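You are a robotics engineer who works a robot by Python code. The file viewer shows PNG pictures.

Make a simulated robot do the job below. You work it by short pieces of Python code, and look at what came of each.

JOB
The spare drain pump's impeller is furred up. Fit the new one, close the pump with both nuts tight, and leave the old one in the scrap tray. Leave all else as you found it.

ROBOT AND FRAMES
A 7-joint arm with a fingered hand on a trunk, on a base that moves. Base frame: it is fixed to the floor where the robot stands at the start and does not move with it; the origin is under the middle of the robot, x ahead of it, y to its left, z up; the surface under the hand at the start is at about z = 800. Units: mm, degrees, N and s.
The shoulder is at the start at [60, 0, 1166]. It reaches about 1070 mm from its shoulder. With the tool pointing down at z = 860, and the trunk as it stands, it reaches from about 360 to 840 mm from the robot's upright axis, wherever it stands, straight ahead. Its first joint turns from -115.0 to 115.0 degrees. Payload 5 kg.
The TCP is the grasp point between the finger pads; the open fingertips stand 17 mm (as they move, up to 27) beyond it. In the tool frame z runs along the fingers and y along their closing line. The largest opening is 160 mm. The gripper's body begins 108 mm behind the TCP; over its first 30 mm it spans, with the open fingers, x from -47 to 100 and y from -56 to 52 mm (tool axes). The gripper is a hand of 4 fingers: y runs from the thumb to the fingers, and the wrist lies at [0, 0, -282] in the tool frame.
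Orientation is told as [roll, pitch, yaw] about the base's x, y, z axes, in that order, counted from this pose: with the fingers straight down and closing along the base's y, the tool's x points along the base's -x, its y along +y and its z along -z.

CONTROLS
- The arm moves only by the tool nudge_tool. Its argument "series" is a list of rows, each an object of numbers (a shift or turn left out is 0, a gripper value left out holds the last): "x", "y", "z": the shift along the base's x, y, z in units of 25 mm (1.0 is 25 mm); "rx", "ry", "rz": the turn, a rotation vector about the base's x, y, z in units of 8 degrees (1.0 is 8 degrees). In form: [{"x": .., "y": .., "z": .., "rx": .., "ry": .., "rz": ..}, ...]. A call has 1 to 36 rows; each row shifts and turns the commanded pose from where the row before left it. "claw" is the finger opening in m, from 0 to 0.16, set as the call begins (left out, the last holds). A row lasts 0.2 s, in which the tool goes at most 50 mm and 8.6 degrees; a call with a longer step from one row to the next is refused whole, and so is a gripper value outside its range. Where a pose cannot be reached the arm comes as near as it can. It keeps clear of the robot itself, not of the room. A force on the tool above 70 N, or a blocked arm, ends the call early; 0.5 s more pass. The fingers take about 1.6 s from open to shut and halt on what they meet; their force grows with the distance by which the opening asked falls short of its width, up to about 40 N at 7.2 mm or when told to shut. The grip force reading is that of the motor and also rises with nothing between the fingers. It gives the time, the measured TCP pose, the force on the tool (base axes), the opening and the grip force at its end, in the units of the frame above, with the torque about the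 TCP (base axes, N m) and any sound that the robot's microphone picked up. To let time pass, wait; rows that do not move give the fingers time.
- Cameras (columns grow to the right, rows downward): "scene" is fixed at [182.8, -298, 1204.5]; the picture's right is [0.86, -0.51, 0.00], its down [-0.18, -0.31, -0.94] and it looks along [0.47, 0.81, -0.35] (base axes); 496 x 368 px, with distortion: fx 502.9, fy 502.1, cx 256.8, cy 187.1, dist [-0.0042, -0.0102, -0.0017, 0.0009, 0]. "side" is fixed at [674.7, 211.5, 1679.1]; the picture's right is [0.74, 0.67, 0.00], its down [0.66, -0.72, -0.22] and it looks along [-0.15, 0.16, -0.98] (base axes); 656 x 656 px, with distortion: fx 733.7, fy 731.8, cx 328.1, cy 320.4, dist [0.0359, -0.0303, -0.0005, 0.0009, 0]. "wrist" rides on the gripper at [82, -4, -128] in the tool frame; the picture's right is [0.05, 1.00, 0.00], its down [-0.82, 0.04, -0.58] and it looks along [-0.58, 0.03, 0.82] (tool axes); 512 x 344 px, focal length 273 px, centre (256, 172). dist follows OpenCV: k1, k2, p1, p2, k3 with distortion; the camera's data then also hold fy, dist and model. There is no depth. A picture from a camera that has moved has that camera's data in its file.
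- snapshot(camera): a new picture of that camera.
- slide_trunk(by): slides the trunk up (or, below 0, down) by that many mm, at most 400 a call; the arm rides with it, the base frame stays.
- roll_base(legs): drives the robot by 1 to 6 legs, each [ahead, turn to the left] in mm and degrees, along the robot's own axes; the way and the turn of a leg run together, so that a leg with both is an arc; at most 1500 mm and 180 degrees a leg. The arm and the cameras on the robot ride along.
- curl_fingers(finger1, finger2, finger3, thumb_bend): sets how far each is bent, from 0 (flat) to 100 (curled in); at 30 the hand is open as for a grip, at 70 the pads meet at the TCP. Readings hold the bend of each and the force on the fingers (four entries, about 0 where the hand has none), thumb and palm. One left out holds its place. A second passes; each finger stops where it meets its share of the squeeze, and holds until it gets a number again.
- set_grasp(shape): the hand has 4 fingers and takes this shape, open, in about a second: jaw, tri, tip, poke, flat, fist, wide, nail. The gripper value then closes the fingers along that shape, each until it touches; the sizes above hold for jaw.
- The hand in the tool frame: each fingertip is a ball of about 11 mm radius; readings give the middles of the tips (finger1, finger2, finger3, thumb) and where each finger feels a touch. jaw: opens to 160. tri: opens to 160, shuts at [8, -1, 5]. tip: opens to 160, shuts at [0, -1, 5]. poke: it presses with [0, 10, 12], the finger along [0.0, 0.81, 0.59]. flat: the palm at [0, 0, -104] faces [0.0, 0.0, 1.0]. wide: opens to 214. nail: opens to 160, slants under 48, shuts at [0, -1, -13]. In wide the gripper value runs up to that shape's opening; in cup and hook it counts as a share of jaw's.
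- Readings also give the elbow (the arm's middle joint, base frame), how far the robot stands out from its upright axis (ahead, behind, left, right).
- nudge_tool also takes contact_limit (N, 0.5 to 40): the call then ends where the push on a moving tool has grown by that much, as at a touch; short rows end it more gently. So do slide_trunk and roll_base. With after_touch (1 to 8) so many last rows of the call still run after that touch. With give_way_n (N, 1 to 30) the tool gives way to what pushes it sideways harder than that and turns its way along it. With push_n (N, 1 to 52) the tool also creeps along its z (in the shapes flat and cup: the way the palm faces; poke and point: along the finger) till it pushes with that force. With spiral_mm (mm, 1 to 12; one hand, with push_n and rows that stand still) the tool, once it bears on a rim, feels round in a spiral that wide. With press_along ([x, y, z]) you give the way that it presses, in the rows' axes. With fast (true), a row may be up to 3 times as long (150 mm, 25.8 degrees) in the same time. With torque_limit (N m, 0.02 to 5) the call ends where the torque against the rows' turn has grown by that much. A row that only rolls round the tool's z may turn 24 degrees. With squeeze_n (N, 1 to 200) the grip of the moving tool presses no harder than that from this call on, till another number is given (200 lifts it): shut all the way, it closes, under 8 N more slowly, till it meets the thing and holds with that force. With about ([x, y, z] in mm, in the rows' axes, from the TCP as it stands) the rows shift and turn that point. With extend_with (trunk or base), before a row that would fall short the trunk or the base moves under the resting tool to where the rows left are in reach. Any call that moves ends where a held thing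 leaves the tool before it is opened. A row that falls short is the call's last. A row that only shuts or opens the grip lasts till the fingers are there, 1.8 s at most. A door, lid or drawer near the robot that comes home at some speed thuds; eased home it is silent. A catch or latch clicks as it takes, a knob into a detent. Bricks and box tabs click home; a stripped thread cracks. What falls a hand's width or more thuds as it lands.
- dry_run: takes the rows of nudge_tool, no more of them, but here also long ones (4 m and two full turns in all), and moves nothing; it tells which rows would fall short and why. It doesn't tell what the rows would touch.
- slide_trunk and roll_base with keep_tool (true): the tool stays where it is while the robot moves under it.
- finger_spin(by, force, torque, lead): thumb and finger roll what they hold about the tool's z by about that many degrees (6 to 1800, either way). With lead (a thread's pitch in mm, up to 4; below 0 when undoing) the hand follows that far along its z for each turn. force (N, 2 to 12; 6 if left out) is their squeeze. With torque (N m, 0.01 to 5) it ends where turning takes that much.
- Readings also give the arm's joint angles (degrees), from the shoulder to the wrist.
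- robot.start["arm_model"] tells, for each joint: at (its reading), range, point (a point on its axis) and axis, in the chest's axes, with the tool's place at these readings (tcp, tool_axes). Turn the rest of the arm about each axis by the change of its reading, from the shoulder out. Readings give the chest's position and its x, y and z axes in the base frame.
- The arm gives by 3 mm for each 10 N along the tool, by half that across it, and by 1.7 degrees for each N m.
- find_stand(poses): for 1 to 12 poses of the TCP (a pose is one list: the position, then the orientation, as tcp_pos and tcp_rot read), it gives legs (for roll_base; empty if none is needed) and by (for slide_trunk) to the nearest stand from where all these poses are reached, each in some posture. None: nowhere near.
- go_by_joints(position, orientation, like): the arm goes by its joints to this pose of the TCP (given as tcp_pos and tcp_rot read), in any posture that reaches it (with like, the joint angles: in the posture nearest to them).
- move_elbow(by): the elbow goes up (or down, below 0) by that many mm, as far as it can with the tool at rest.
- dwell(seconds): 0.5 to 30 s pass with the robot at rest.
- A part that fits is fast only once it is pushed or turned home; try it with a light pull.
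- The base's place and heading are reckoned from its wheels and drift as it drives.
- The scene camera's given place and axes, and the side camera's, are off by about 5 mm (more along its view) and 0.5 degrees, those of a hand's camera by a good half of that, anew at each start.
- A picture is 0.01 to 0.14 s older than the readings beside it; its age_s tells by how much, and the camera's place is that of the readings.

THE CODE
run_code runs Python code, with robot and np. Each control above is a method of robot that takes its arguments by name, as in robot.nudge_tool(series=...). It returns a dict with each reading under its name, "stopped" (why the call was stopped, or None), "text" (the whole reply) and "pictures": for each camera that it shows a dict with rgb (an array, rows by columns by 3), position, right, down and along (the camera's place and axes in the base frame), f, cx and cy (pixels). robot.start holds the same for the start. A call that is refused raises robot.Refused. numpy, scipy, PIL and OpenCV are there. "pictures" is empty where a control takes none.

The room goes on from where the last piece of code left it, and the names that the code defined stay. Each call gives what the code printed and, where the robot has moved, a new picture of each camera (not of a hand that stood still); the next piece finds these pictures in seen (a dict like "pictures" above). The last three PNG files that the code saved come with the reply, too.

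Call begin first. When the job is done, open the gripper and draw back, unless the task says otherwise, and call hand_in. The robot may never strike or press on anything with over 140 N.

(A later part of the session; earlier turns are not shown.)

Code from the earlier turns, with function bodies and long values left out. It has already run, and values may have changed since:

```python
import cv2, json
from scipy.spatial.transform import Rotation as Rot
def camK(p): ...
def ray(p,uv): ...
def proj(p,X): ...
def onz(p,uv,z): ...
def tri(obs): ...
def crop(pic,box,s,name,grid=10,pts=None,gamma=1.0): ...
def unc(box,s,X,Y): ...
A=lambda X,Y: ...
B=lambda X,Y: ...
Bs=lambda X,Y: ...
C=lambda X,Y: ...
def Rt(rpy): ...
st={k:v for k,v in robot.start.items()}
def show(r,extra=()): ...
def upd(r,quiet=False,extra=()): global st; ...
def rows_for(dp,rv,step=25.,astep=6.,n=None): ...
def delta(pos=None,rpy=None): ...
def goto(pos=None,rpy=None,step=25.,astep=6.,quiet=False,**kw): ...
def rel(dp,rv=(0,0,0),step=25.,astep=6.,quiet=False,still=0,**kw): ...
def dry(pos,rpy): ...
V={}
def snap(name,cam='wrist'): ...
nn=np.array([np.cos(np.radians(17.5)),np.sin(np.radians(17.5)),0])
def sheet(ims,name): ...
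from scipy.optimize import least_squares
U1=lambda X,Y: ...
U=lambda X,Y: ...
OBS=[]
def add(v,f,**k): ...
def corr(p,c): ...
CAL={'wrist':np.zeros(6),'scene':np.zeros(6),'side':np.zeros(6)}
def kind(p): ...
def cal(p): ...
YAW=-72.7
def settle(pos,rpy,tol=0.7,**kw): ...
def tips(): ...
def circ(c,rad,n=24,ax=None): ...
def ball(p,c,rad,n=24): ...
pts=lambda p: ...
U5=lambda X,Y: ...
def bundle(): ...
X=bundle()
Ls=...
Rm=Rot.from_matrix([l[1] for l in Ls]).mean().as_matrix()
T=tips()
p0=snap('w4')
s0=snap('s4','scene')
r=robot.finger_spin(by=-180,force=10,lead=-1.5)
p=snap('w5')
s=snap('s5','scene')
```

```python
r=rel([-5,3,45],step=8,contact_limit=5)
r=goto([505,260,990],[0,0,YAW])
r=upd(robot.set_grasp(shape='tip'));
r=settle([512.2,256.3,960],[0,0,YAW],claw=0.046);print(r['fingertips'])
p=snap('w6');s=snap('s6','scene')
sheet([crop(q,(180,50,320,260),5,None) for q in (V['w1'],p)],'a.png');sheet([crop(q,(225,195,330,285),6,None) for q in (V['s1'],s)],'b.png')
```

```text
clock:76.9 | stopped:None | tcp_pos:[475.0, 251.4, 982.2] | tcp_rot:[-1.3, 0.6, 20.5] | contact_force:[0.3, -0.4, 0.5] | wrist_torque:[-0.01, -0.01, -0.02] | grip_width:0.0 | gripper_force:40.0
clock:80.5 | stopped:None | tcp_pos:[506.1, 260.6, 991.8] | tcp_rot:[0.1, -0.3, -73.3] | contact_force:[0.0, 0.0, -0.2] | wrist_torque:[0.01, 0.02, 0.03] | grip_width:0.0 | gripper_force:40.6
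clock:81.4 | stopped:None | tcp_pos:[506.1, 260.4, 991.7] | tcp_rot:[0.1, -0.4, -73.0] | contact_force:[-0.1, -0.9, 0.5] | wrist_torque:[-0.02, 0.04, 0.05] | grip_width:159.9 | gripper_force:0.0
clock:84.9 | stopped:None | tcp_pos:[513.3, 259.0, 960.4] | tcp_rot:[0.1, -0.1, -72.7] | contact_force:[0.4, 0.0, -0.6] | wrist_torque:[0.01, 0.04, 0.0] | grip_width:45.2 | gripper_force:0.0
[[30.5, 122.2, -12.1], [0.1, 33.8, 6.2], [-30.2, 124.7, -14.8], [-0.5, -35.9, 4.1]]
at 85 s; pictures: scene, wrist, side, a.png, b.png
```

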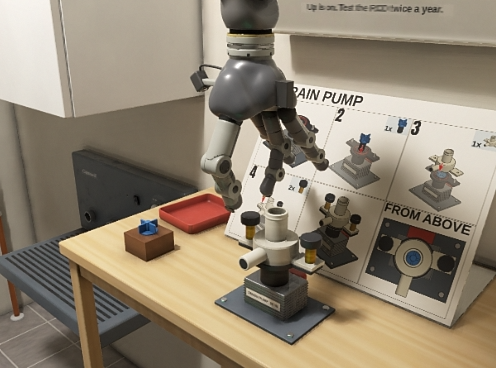

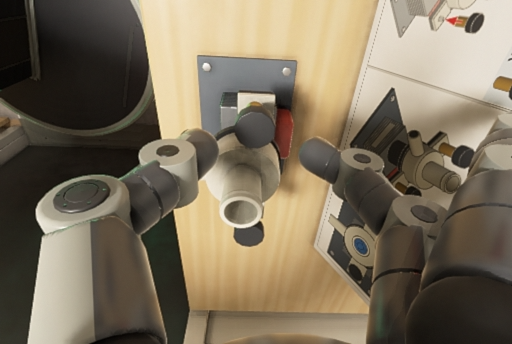

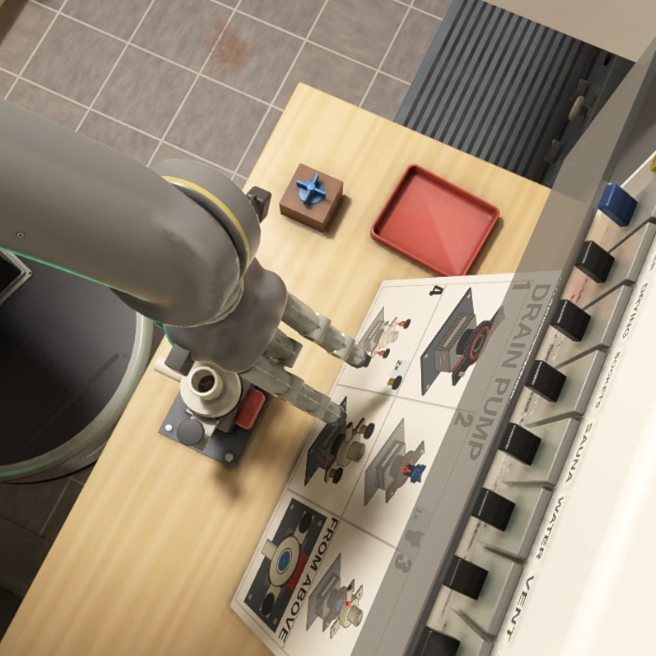

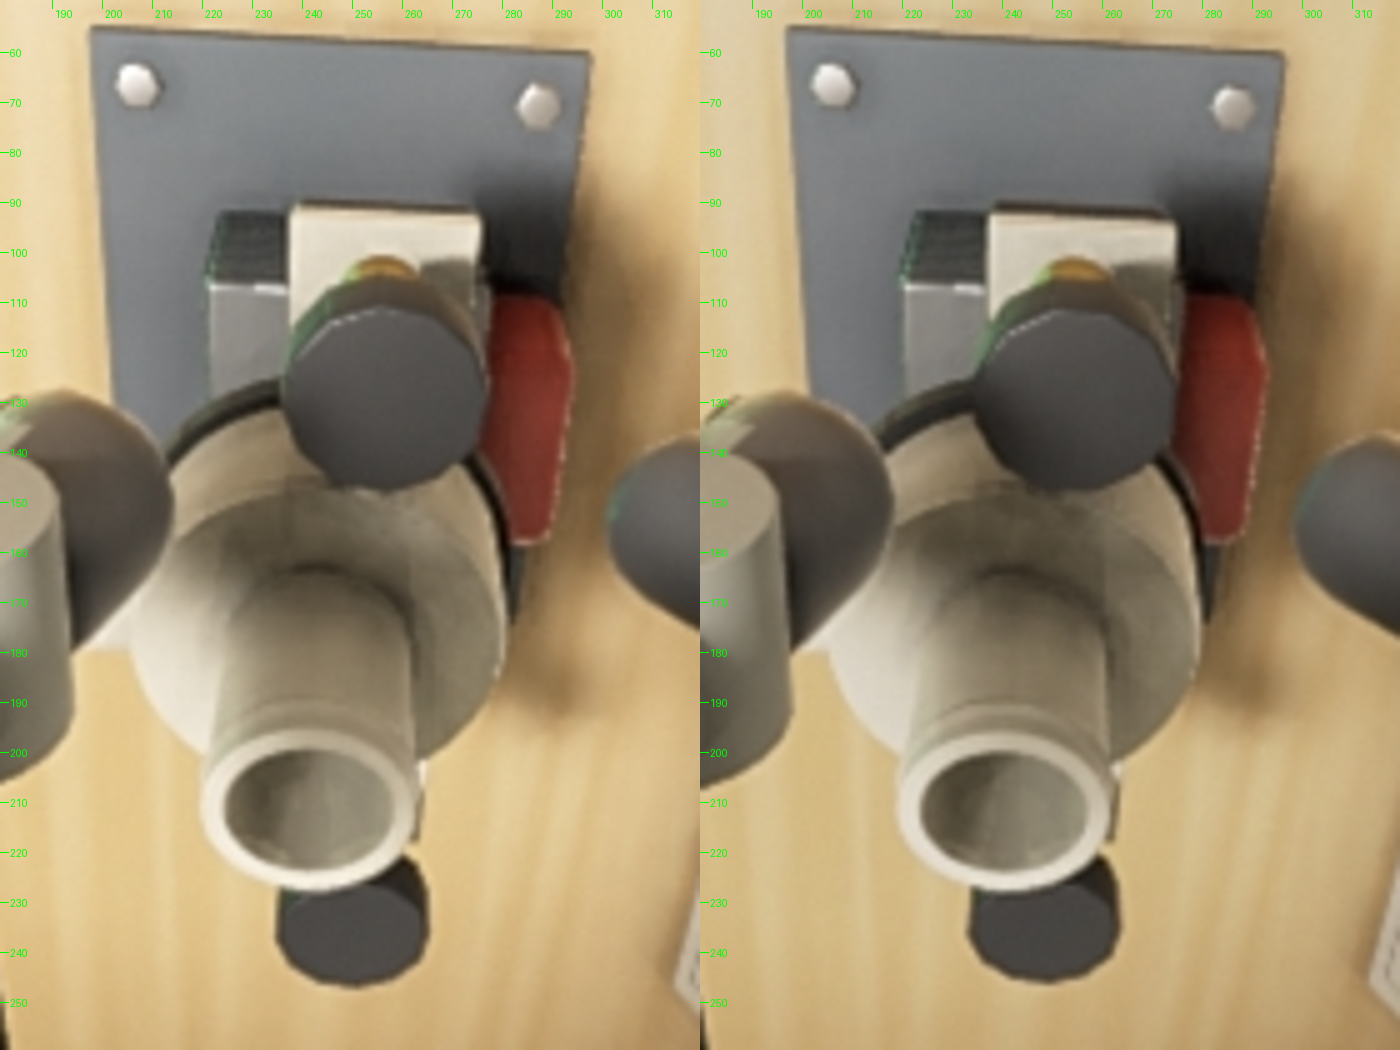

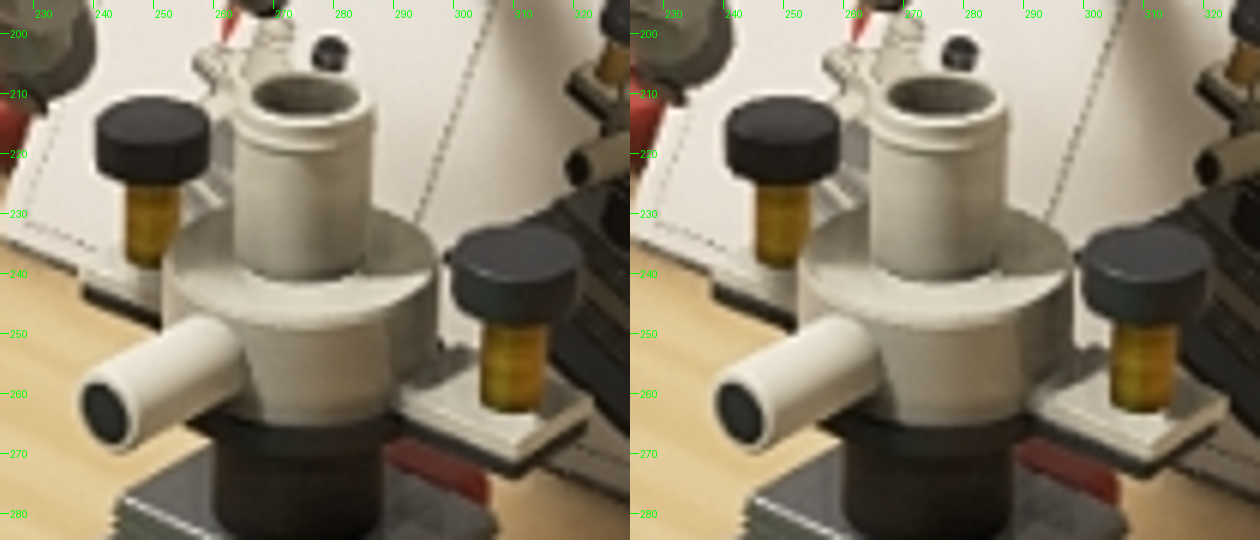

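```python
Ls=[(Rt(p['rpy']).T@(p['position']-p['tcp']),np.array([p['right'],p['down'],p['along']])@Rt(p['rpy'])) for k,p in V.items() if kind(p)=='wrist']
Rm=Rot.from_matrix([l[1] for l in Ls]).mean().as_matrix();pm=np.median([l[0] for l in Ls],0);print(pm)
CT0=dict(position=pm,right=Rm[0],down=Rm[1],along=Rm[2],f=V['w1']['f'],cx=256.,cy=172.)
CT=corr(CT0,CAL['wrist'])
def tcirc(zt,rad,c=(0,0),n=24): return proj(CT,circ([c[0],c[1],zt],rad,n))
def tloc(uv,zt): return onz(CT,uv,zt)
print(proj(CT,[[0,0,0],[0,0,5]]))
r=rel([-0.6,-0.5,-35],step=6,contact_limit=4,still=0);r=upd(robot.dwell(seconds=0.5))
p0=snap('w7')
r=rel([0,0,0],[0,0,-47],astep=6,contact_limit=4);r=upd(robot.dwell(seconds=0.5))
p=snap('w8');s=snap('s8','scene')
sheet([crop(q,(190,90,330,230),5,None,pts=tcirc(0,14)) for q in (p0,p)],'a.png');crop(s,(200,150,330,285),6,'b.png')
```

```text
[  81.6    -3.3  -127.53]
[[256.14 155.97]
 [256.11 151.34]]
clock:86.7 | stopped:None | tcp_pos:[512.1, 258.4, 926.8] | tcp_rot:[0.1, -0.1, -72.7] | contact_force:[-0.1, 0.3, -0.2] | wrist_torque:[0.02, 0.0, -0.01] | grip_width:45.2 | gripper_force:0.1
clock:87.2 | stopped:None | tcp_pos:[512.0, 258.4, 926.9] | tcp_rot:[0.1, -0.1, -72.7] | contact_force:[0.4, -1.1, 0.2] | wrist_torque:[0.01, -0.03, -0.04] | grip_width:45.2 | gripper_force:0.0
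clock:89.2 | stopped:None | tcp_pos:[512.1, 258.4, 926.5] | tcp_rot:[0.1, 0.1, -120.2] | contact_force:[-0.1, -0.3, -0.5] | wrist_torque:[-0.02, 0.04, -0.02] | grip_width:45.2 | gripper_force:0.0
clock:89.7 | stopped:None | tcp_pos:[511.9, 258.6, 926.5] | tcp_rot:[0.1, -0.1, -119.9] | contact_force:[-0.4, -0.8, -0.3] | wrist_torque:[0.03, 0.0, -0.02] | grip_width:45.2 | gripper_force:0.1
at 90 s; pictures: scene, wrist, side, a.png, b.png
```

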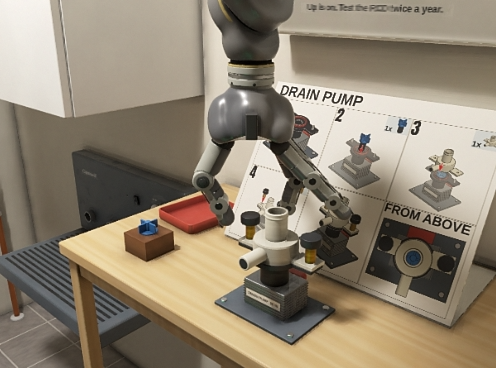

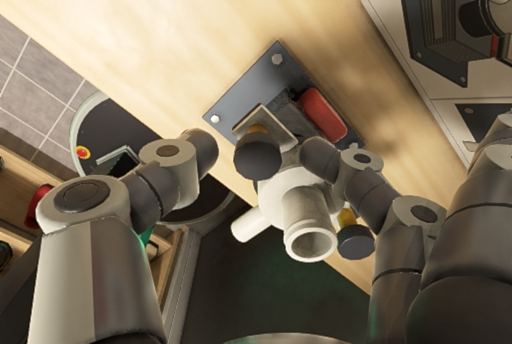

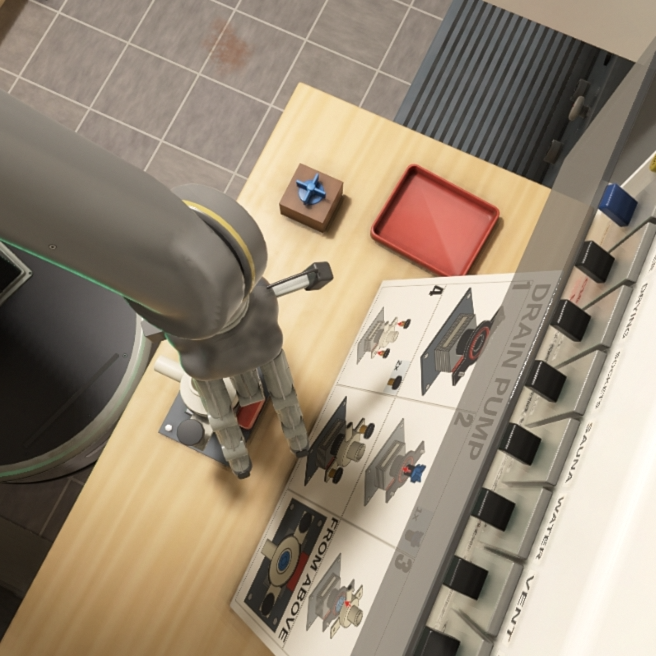

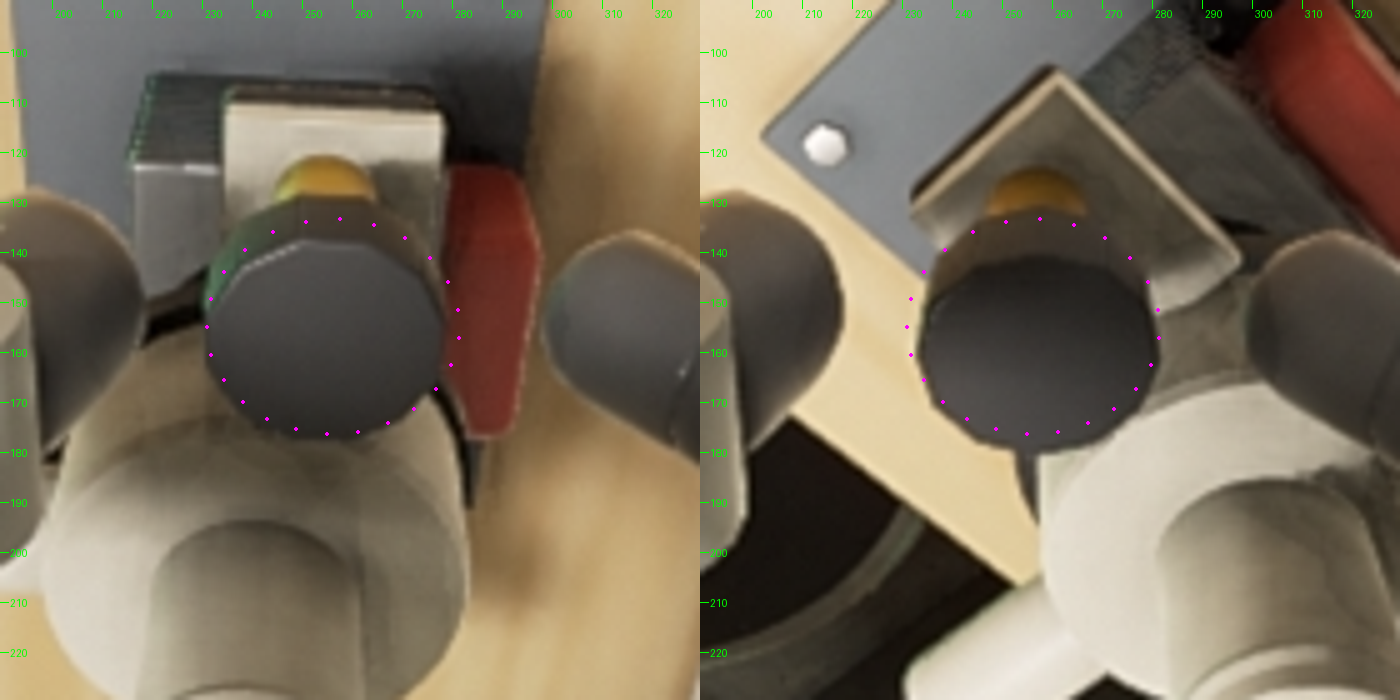

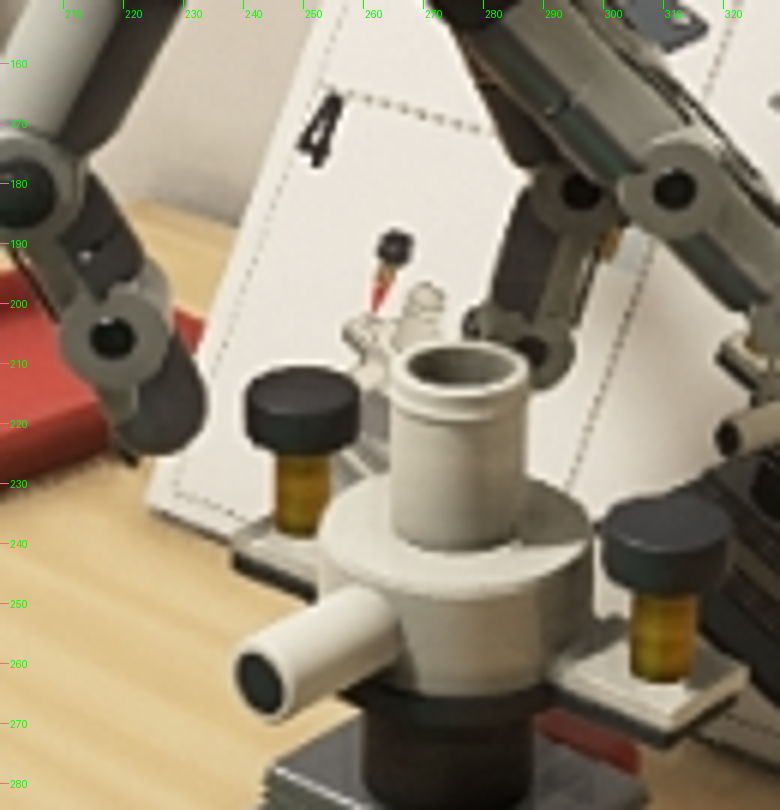

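```python
from scipy.ndimage import map_coordinates, gaussian_filter
CT['position']=CT['position']+np.array([0,-1.2,0])
def gray(p,s=0.6): return gaussian_filter(np.asarray(p['rgb'],float).mean(2),s)
def sil(cam,c,rad,h,up):
    a=circ(c,rad,48);b=a-np.array(up)*h
    uv=proj(cam,np.vstack([a,b])).astype(np.float32)
    H=cv2.convexHull(uv)[:,0,:].astype(float)
    m=H.mean(0);nrm=np.roll(H,-1,0)-np.roll(H,1,0);nrm=np.c_[nrm[:,1],-nrm[:,0]];nrm/=np.linalg.norm(nrm,axis=1)[:,None]
    nrm*=np.sign(((H-m)*nrm).sum(1))[:,None]
    return H,nrm
def nutfit(p,zt,c0=(0,0),rng=6,rad=13.2,h=10):
    g=np.log(gray(p)+10)
    def score(x,y):
        H,nm=sil(CT,[x,y,zt],rad,h,[0,0,-1])
        f=lambda q:map_coordinates(g,[q[:,1],q[:,0]],order=1)
        return np.clip(f(H+nm*.8)-f(H-nm*.8),-.1,.5).mean()
    best=max((score(x,y),x,y) for x in c0[0]+np.arange(-rng,rng+.1,.75) for y in c0[1]+np.arange(-rng,rng+.1,.75))
    best=max((score(x,y),x,y) for x in best[1]+np.arange(-.75,.8,.15) for y in best[2]+np.arange(-.75,.8,.15))
    return np.array([best[1],best[2],zt]),round(best[0],2)
for k in ('w3','w4','w7','w8'): print(k,nutfit(V[k],0))
def t2b(v): return Rt(st['tcp_rot'])@np.array(v,float)
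e,_=nutfit(V['w8'],0); r=rel(t2b([e[0],e[1],0]),still=2)
ims=[]
for d in (0,40,40,-40,-40):
    if d: r=rel([0,0,0],[0,0,d],astep=8,contact_limit=4,quiet=True)
    r=upd(robot.dwell(seconds=0.5));p=snap('t');e,sc_=nutfit(p,0);print(e,sc_,t2b(e))
    ims.append(crop(p,(200,100,320,230),3.5,None,pts=sil(CT,e,13.2,10,[0,0,-1])[0]))
sheet(ims[:3],'a.png')
```

```text
w3 (array([-1.8 , -1.95,  0.  ]), np.float64(0.16))
w4 (array([-2.1, -0.6,  0. ]), np.float64(0.18))
w7 (array([-1.8, -2.4,  0. ]), np.float64(0.17))
w8 (array([-3.3 , -0.45,  0.  ]), np.float64(0.37))
clock:90.5 | stopped:None | tcp_pos:[510.7, 254.5, 926.0] | tcp_rot:[0.1, 0.0, -119.9] | contact_force:[-0.6, 0.3, -0.3] | wrist_torque:[-0.02, 0.02, 0.0] | grip_width:45.2 | gripper_force:0.1
clock:91.0 | stopped:None | tcp_pos:[510.7, 254.6, 926.1] | tcp_rot:[0.1, -0.1, -119.9] | contact_force:[-0.5, -0.3, 0.6] | wrist_torque:[-0.02, -0.01, 0.01] | grip_width:45.2 | gripper_force:0.0
[ 0.3  -0.15  0.  ] 0.34 [ 0.02  0.33 -0.  ]
clock:93.0 | stopped:None | tcp_pos:[510.6, 254.9, 925.7] | tcp_rot:[0.0, 0.0, -80.0] | contact_force:[0.1, 0.2, 0.4] | wrist_torque:[0.0, 0.01, -0.01] | grip_width:45.2 | gripper_force:0.0
[-0.3   0.75  0.  ] 0.22 [ 0.79 -0.17  0.  ]
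clock:95.0 | stopped:None | tcp_pos:[511.4, 255.6, 925.8] | tcp_rot:[0.1, 0.1, -39.7] | contact_force:[0.1, 0.0, 0.7] | wrist_torque:[0.02, -0.02, -0.01] | grip_width:45.2 | gripper_force:0.1
[-0.6   1.35  0.  ] 0.29 [1.32 0.66 0.  ]
clock:97.0 | stopped:None | tcp_pos:[510.9, 256.2, 925.9] | tcp_rot:[0.0, 0.1, -79.9] | contact_force:[0.0, -0.3, 0.4] | wrist_torque:[-0.01, -0.02, -0.05] | grip_width:45.2 | gripper_force:0.1
[-0.45  1.2   0.  ] 0.22 [ 1.26 -0.23 -0.  ]
clock:99.0 | stopped:None | tcp_pos:[510.6, 255.4, 925.4] | tcp_rot:[0.0, -0.1, -119.6] | contact_force:[0.6, -0.1, 0.4] | wrist_torque:[-0.02, 0.01, -0.02] | grip_width:45.2 | gripper_force:0.0
[0.3 0.3 0. ] 0.34 [ 0.41  0.11 -0.  ]
at 99 s; pictures: scene, wrist, side, a.png
```

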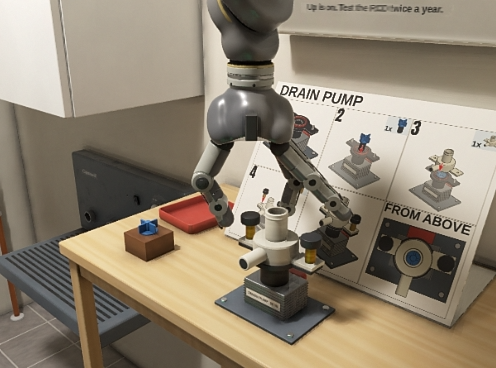

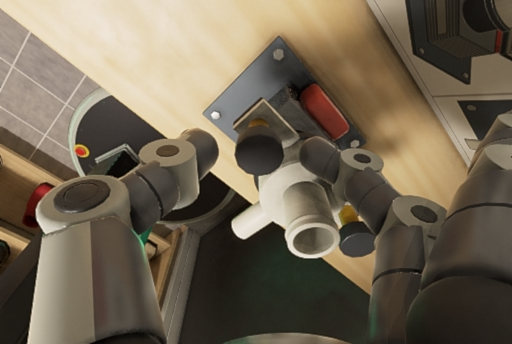

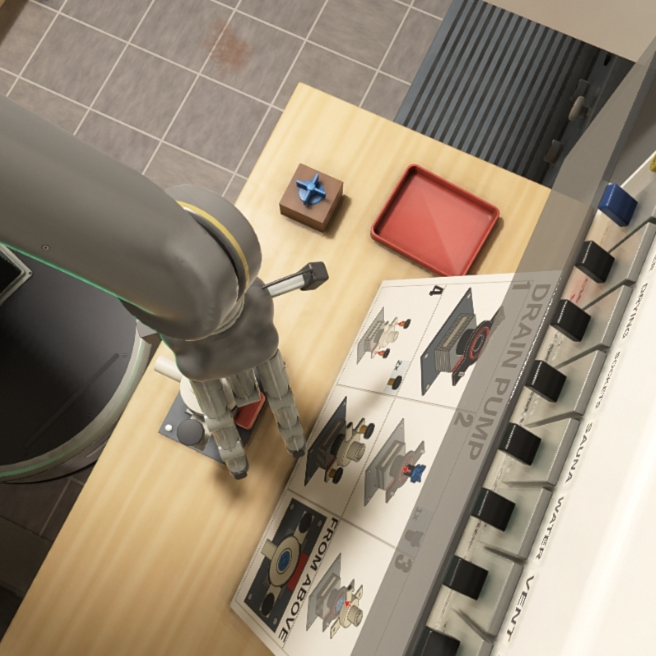

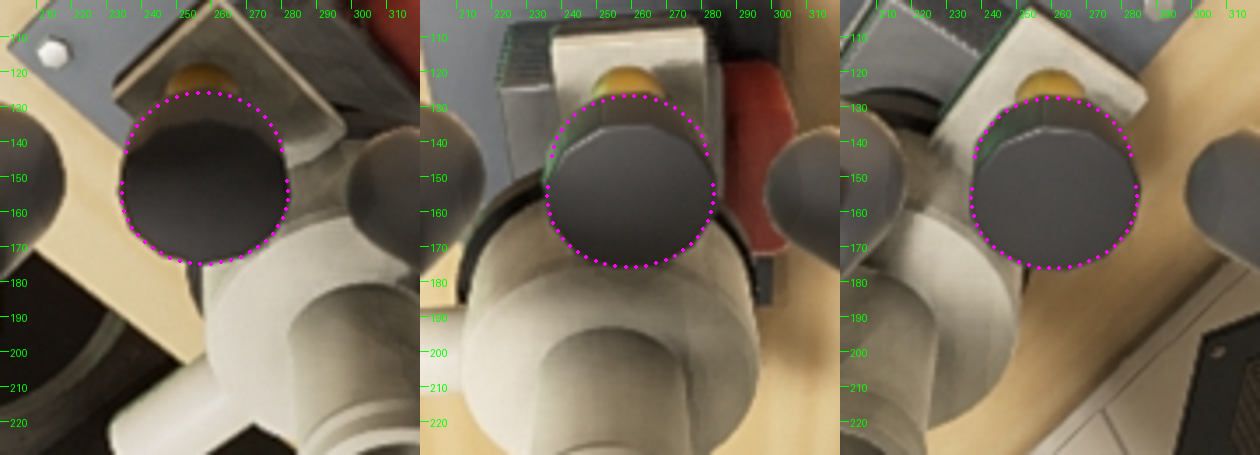

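```python
r=rel([0.7,0,0],quiet=True)
r=upd(robot.nudge_tool(series=[{}]*3,claw=0.0,squeeze_n=25),extra=['finger forces','fingertips','touch'])
ims=[crop(snap('t'),(200,100,320,230),3.5,None)]
for i in range(8):
    r=rel([0,0,0],[0,0,10],astep=5,quiet=True,torque_limit=1.0);show(r,['finger forces'])
    if i in(1,3,7): ims.append(crop(snap('t'),(200,100,320,230),3.5,None))
    if r['stopped']: break
sheet(ims,'a.png')
```

```text
clock:102.5 | stopped:None | tcp_pos:[511.8, 255.1, 925.9] | tcp_rot:[0.0, -0.2, -119.5] | contact_force:[-2.6, 0.9, -0.4] | wrist_torque:[0.01, -0.05, 0.03] | grip_width:23.2 | gripper_force:25.0 | finger forces:[0.1, 21.0, 0.0, 0.0, 23.5, 0.0] | fingertips:[[30.0, 105.6, 0.4], [0.9, 21.1, 6.1], [-29.7, 98.6, 3.6], [-0.1, -23.1, 3.0]] | touch:[None, [-0.4, 14.0, 5.6], None, [1.4, -14.0, 3.7]]
clock:103.4 | stopped:None | tcp_pos:[512.0, 255.2, 925.8] | tcp_rot:[0.2, -0.2, -109.8] | contact_force:[-1.1, -0.4, 0.1] | wrist_torque:[0.0, -0.05, 0.0] | grip_width:23.2 | gripper_force:25.4 | finger forces:[0.0, 21.8, 0.1, 0.1, 22.7, 0.0]
clock:104.2 | stopped:None | tcp_pos:[512.1, 255.2, 925.9] | tcp_rot:[0.3, -0.2, -99.8] | contact_force:[-0.5, -0.8, 0.5] | wrist_torque:[0.0, 0.0, 0.0] | grip_width:23.2 | gripper_force:24.8 | finger forces:[0.1, 22.1, 0.0, 0.0, 22.0, 0.0]
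clock:105.0 | stopped:None | tcp_pos:[511.2, 255.9, 923.8] | tcp_rot:[0.0, -0.1, -89.9] | contact_force:[-1.5, -0.3, -0.5] | wrist_torque:[-0.02, -0.02, -0.04] | grip_width:23.6 | gripper_force:25.1 | finger forces:[0.0, 22.0, 0.1, 0.0, 22.6, 0.1]
clock:105.8 | stopped:None | tcp_pos:[511.3, 255.9, 923.8] | tcp_rot:[0.3, -0.2, -79.8] | contact_force:[-0.6, -0.9, 0.0] | wrist_torque:[0.0, -0.03, 0.0] | grip_width:23.6 | gripper_force:25.4 | finger forces:[0.0, 21.9, 0.1, 0.1, 22.4, 0.1]
clock:106.4 | stopped:None | tcp_pos:[511.5, 256.0, 923.8] | tcp_rot:[0.2, -0.2, -70.0] | contact_force:[-0.2, 0.1, -0.5] | wrist_torque:[-0.04, -0.05, -0.03] | grip_width:23.6 | gripper_force:24.7 | finger forces:[0.0, 22.0, 0.0, 0.0, 22.3, 0.1]
clock:107.6 | stopped:None | tcp_pos:[510.5, 255.5, 925.6] | tcp_rot:[0.1, 0.0, -59.8] | contact_force:[1.4, 1.3, -2.5] | wrist_torque:[0.03, -0.06, -0.03] | grip_width:23.1 | gripper_force:24.5 | finger forces:[0.0, 22.8, 0.0, 0.1, 20.4, 0.0]
clock:108.4 | stopped:None | tcp_pos:[510.4, 255.6, 925.5] | tcp_rot:[0.4, 0.0, -49.8] | contact_force:[1.6, 1.6, -0.2] | wrist_torque:[0.05, -0.03, -0.01] | grip_width:23.1 | gripper_force:24.7 | finger forces:[0.0, 23.7, 0.0, 0.0, 20.4, 0.0]
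clock:109.0 | stopped:None | tcp_pos:[510.6, 255.8, 925.5] | tcp_rot:[0.2, -0.3, -40.1] | contact_force:[2.7, 2.2, 0.8] | wrist_torque:[0.08, -0.04, -0.04] | grip_width:23.1 | gripper_force:24.7 | finger forces:[0.1, 24.0, 0.1, 0.0, 20.7, 0.0]
at 109 s; pictures: scene, wrist, side, a.png
```

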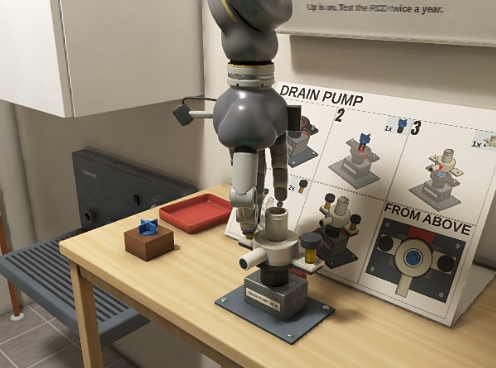

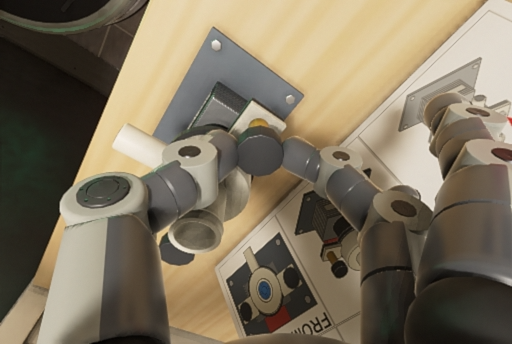

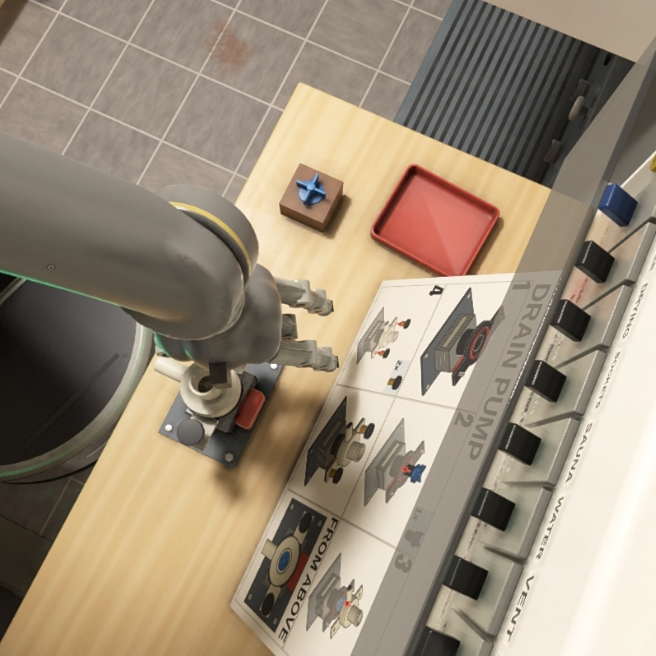

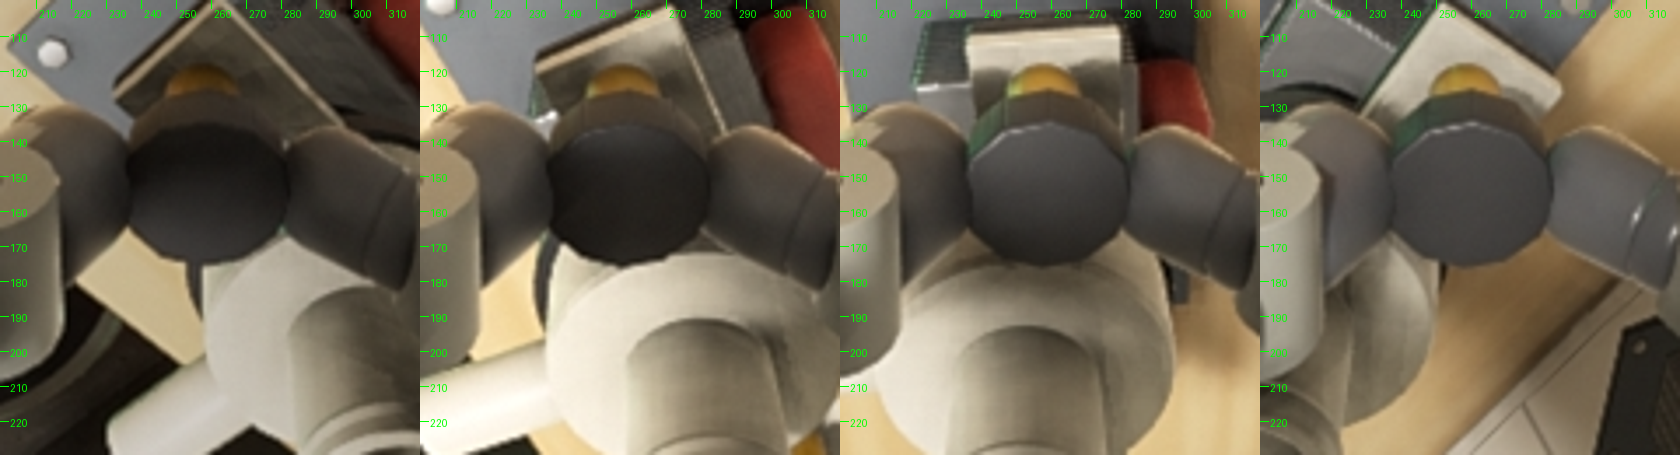

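```python
def mf(r): return np.array(r.get('mean force',r['contact_force']))
def grip(claw,sq=None,n=2):
    kw={} if sq is None else dict(squeeze_n=sq)
    return upd(robot.nudge_tool(series=[{}]*n,claw=claw,**kw),quiet=True)
def pulltest(d=2.0):
    r=rel([0,0,d],quiet=True,still=4);return mf(r)
turned=80
def undo_stroke(ang=80,rise=0.3,sq=15):
    global turned
    grip(0.040)
    r=rel([0,0,0],[0,0,-ang],astep=16,quiet=True)
    if r['stopped']: show(r);return None
    r=grip(0.0,sq,3); w=r['grip_width']
    r=rel([0,0,rise],[0,0,ang],astep=8,quiet=True,still=3);turned+=ang
    if r['stopped']: show(r);return None
    f0=mf(r);tq=r['wrist_torque']
    f1=pulltest(2.0)
    free=f1[2]>-1.2
    print(turned,'w',w,'pos',st['tcp_pos'],st['tcp_rot'][2],'F',f0,'tq',tq,'pull',f1,'FREE?' if free else '')
    if not free: rel([0,0,-2],quiet=True)
    return free
print(pulltest(2.0));rel([0,0,-2])
for i in range(4):
    fr=undo_stroke()
    if fr is None or fr: break
p=snap('t');s=snap('t2','scene');print(nutfit(p,0))
crop(p,(200,100,320,230),5,'a.png');sheet([crop(q,(225,195,290,255),8,None) for q in (V['s6'],s)],'b.png')
```

```text
[ 1.6   2.82 -4.06]
clock:110.5 | stopped:None | tcp_pos:[510.5, 255.6, 925.6] | tcp_rot:[0.2, -0.3, -40.1] | contact_force:[4.0, 3.1, 1.0] | wrist_torque:[0.09, -0.09, -0.03] | grip_width:23.0 | gripper_force:24.6
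160 w 23.6 pos [512.8, 256.1, 925.6] -39.7 F [ 2.52  1.7  -0.47] tq [0.09, -0.04, -0.07] pull [ 2.67  1.55 -4.3 ] 
240 w 25.0 pos [511.8, 255.5, 927.0] -39.7 F [2.68 1.3  0.26] tq [0.01, -0.06, -0.03] pull [ 2.54  1.31 -2.09] 
320 w 22.1 pos [511.7, 256.7, 925.2] -39.7 F [ 3.36  1.63 -0.17] tq [0.03, -0.07, -0.04] pull [ 2.38  2.22 -3.65] 
400 w 22.0 pos [512.0, 256.3, 925.9] -39.5 F [3.86 0.81 0.09] tq [0.02, -0.05, -0.06] pull [ 3.83  0.96 -3.79] 
(array([-0.3 ,  0.45,  0.  ]), np.float64(0.18))
at 148 s; pictures: scene, wrist, side, a.png, b.png
```

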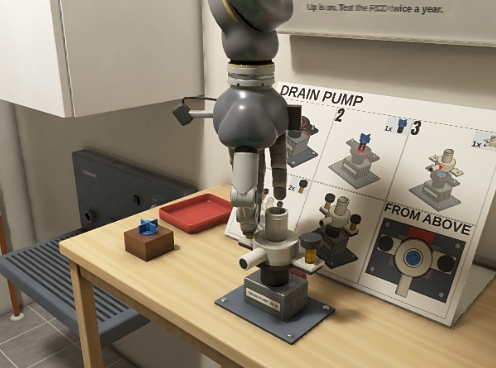

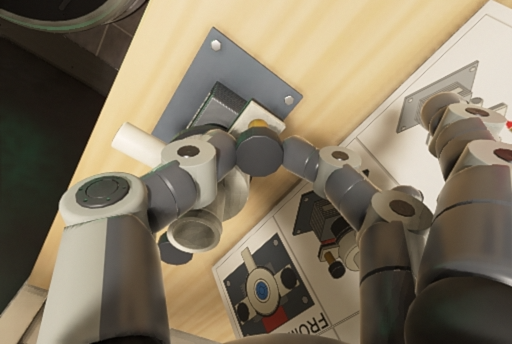

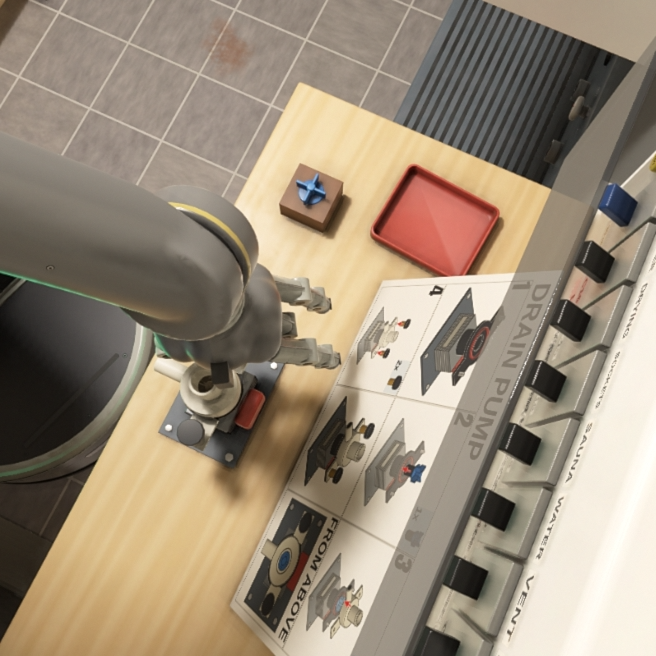

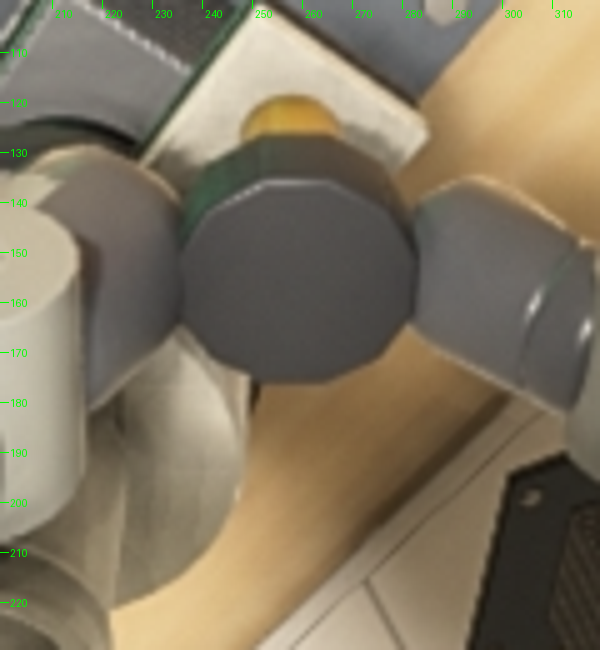

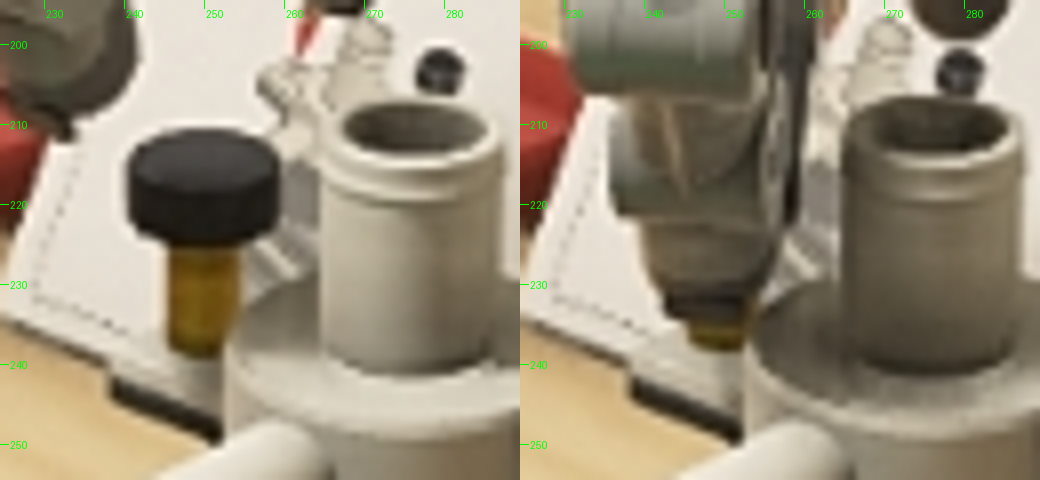

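```python
rel([0.5,0.2,0],quiet=True)
for i in range(10):
    fr=undo_stroke(rise=0.25)
    if fr is None or fr: break
p=snap('t');s=snap('t2','scene');print(nutfit(p,0))
crop(p,(200,100,320,230),5,'a.png');sheet([crop(q,(225,195,290,255),8,None) for q in (V['s6'],s)],'b.png')
```

```text
480 w 22.0 pos [512.5, 255.5, 926.2] -39.8 F [-0.49  0.25  0.08] tq [-0.01, -0.04, -0.03] pull [ 1.04  1.88 -2.81] 
560 w 22.7 pos [510.9, 256.0, 925.1] -40.1 F [-0.24 -0.2   0.06] tq [0.01, 0.01, -0.05] pull [ 0.6   1.58 -4.39] 
640 w 22.2 pos [511.6, 256.7, 924.6] -39.7 F [0.33 1.98 0.3 ] tq [0.05, -0.03, -0.01] pull [ 0.95  2.64 -2.04] 
720 w 21.4 pos [511.8, 255.5, 924.1] -40.0 F [ 0.82  2.05 -0.25] tq [0.06, -0.05, -0.05] pull [ 0.1   0.71 -2.43] 
800 w 22.3 pos [512.4, 255.5, 926.5] -39.9 F [-0.12  0.68  0.29] tq [0.06, -0.03, -0.01] pull [ 1.04  1.99 -3.95] 
880 w 22.2 pos [511.9, 255.8, 925.6] -39.9 F [0.75 1.02 0.11] tq [0.04, -0.01, -0.04] pull [ 1.57  1.84 -4.13] 
960 w 22.1 pos [511.2, 255.6, 925.7] -39.5 F [-1.92  3.19  0.27] tq [0.06, -0.03, -0.07] pull [-1.56  3.57 -3.85] 
1040 w 24.1 pos [512.3, 255.5, 926.9] -39.7 F [-1.26  2.87 -0.02] tq [0.04, -0.03, -0.06] pull [-0.77  2.67 -3.77] 
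1120 w 22.4 pos [511.9, 256.5, 925.9] -39.9 F [1.17 2.25 0.19] tq [0.01, 0.0, 0.01] pull [ 0.56  0.65 -4.01] 
1200 w 23.3 pos [512.8, 256.5, 926.0] -39.7 F [-1.64  3.6  -0.14] tq [0.02, -0.05, -0.05] pull [-1.16  3.43 -3.84] 
(array([-2.1 , -1.35,  0.  ]), np.float64(0.13))
at 246 s; pictures: scene, wrist, side, a.png, b.png
```

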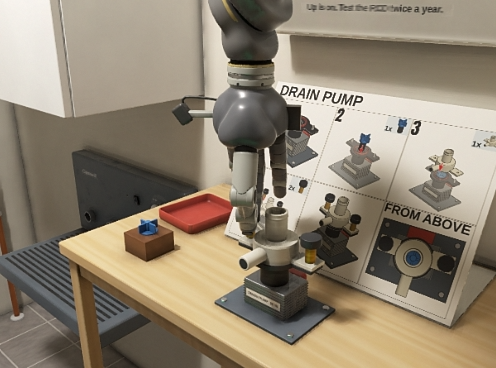

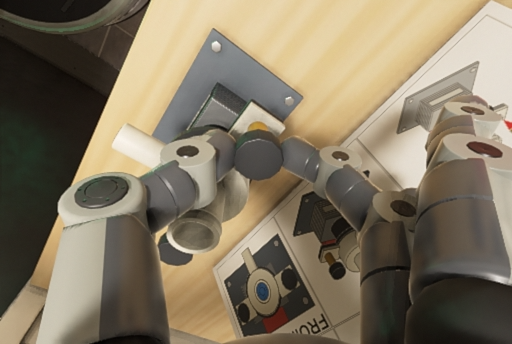

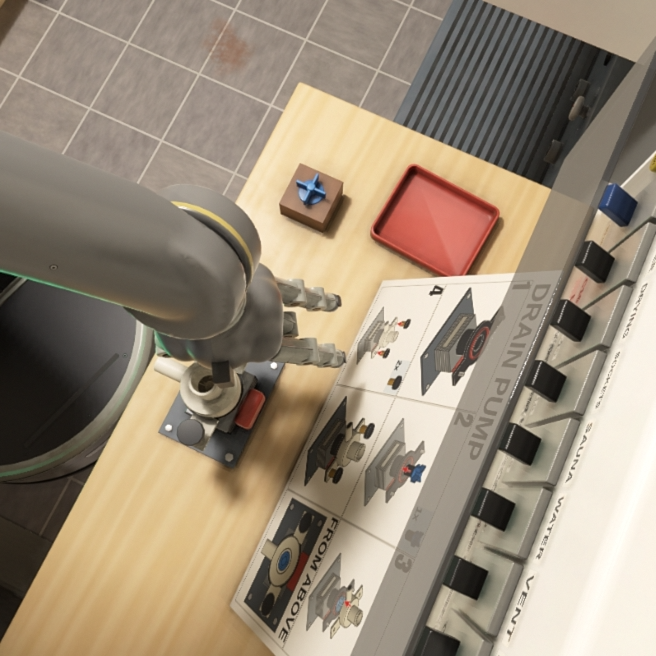

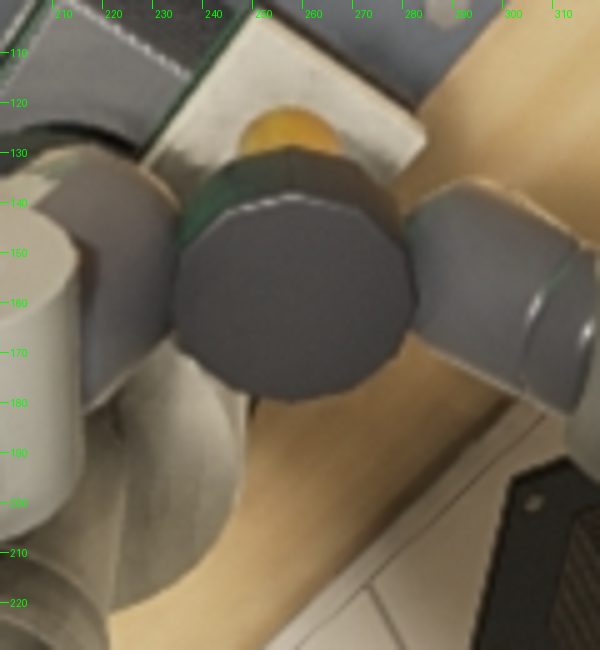

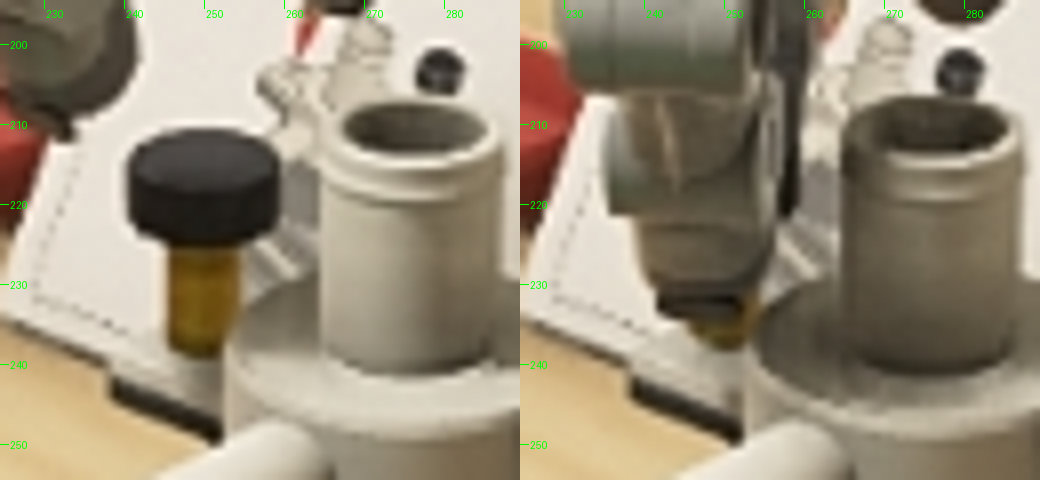

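```python
def nutz(s,xy,z0=925,rng=(-2,14),dz=0.1):
    cam=cal(s);g=np.log(gray(s,.5)+10);f=lambda q:map_coordinates(g,[q[:,1],q[:,0]],order=1)
    best=[]
    for z in np.arange(z0+rng[0],z0+rng[1],dz):
        H,nm=sil(cam,[xy[0],xy[1],z],13.2,10,[0,0,1])
        k=np.abs(nm[:,1])>.7
        best.append((np.clip(f(H+nm*.7)-f(H-nm*.7),-.1,1.5)[k].mean(),z))
    return round(max(best)[1],2)
print([ (k,nutz(V[k],X['nutL']),nutz(V[k],X['nutR'])) for k in ('sc','s1','s6','s8')])
ZL0=nutz(V['sc'],X['nutL']);ZR0=nutz(V['sc'],X['nutR'])
grip(0.040);r=rel([0,0,3],[0,0,-80],astep=16,still=2)
s=snap('t2','scene');p=snap('t');print(nutz(s,X['nutL'])-ZL0,nutfit(p,0))
crop(p,(200,100,320,230),5,'a.png');sheet([crop(q,(225,195,290,255),8,None) for q in (V['s6'],s)],'b.png')
```

```text
[('sc', np.float64(924.7), np.float64(924.9)), ('s1', np.float64(924.7), np.float64(924.9)), ('s6', np.float64(925.0), np.float64(924.9)), ('s8', np.float64(925.0), np.float64(924.9))]
clock:249.6 | stopped:None | tcp_pos:[511.4, 255.7, 928.2] | tcp_rot:[0.0, -0.1, -119.9] | contact_force:[-0.1, 0.4, 0.6] | wrist_torque:[-0.03, -0.01, 0.02] | grip_width:39.2 | gripper_force:0.0
3.3999999999999773 (array([-0.3, -0.9,  0. ]), np.float64(0.36))
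at 250 s; pictures: scene, wrist, side, a.png, b.png
```

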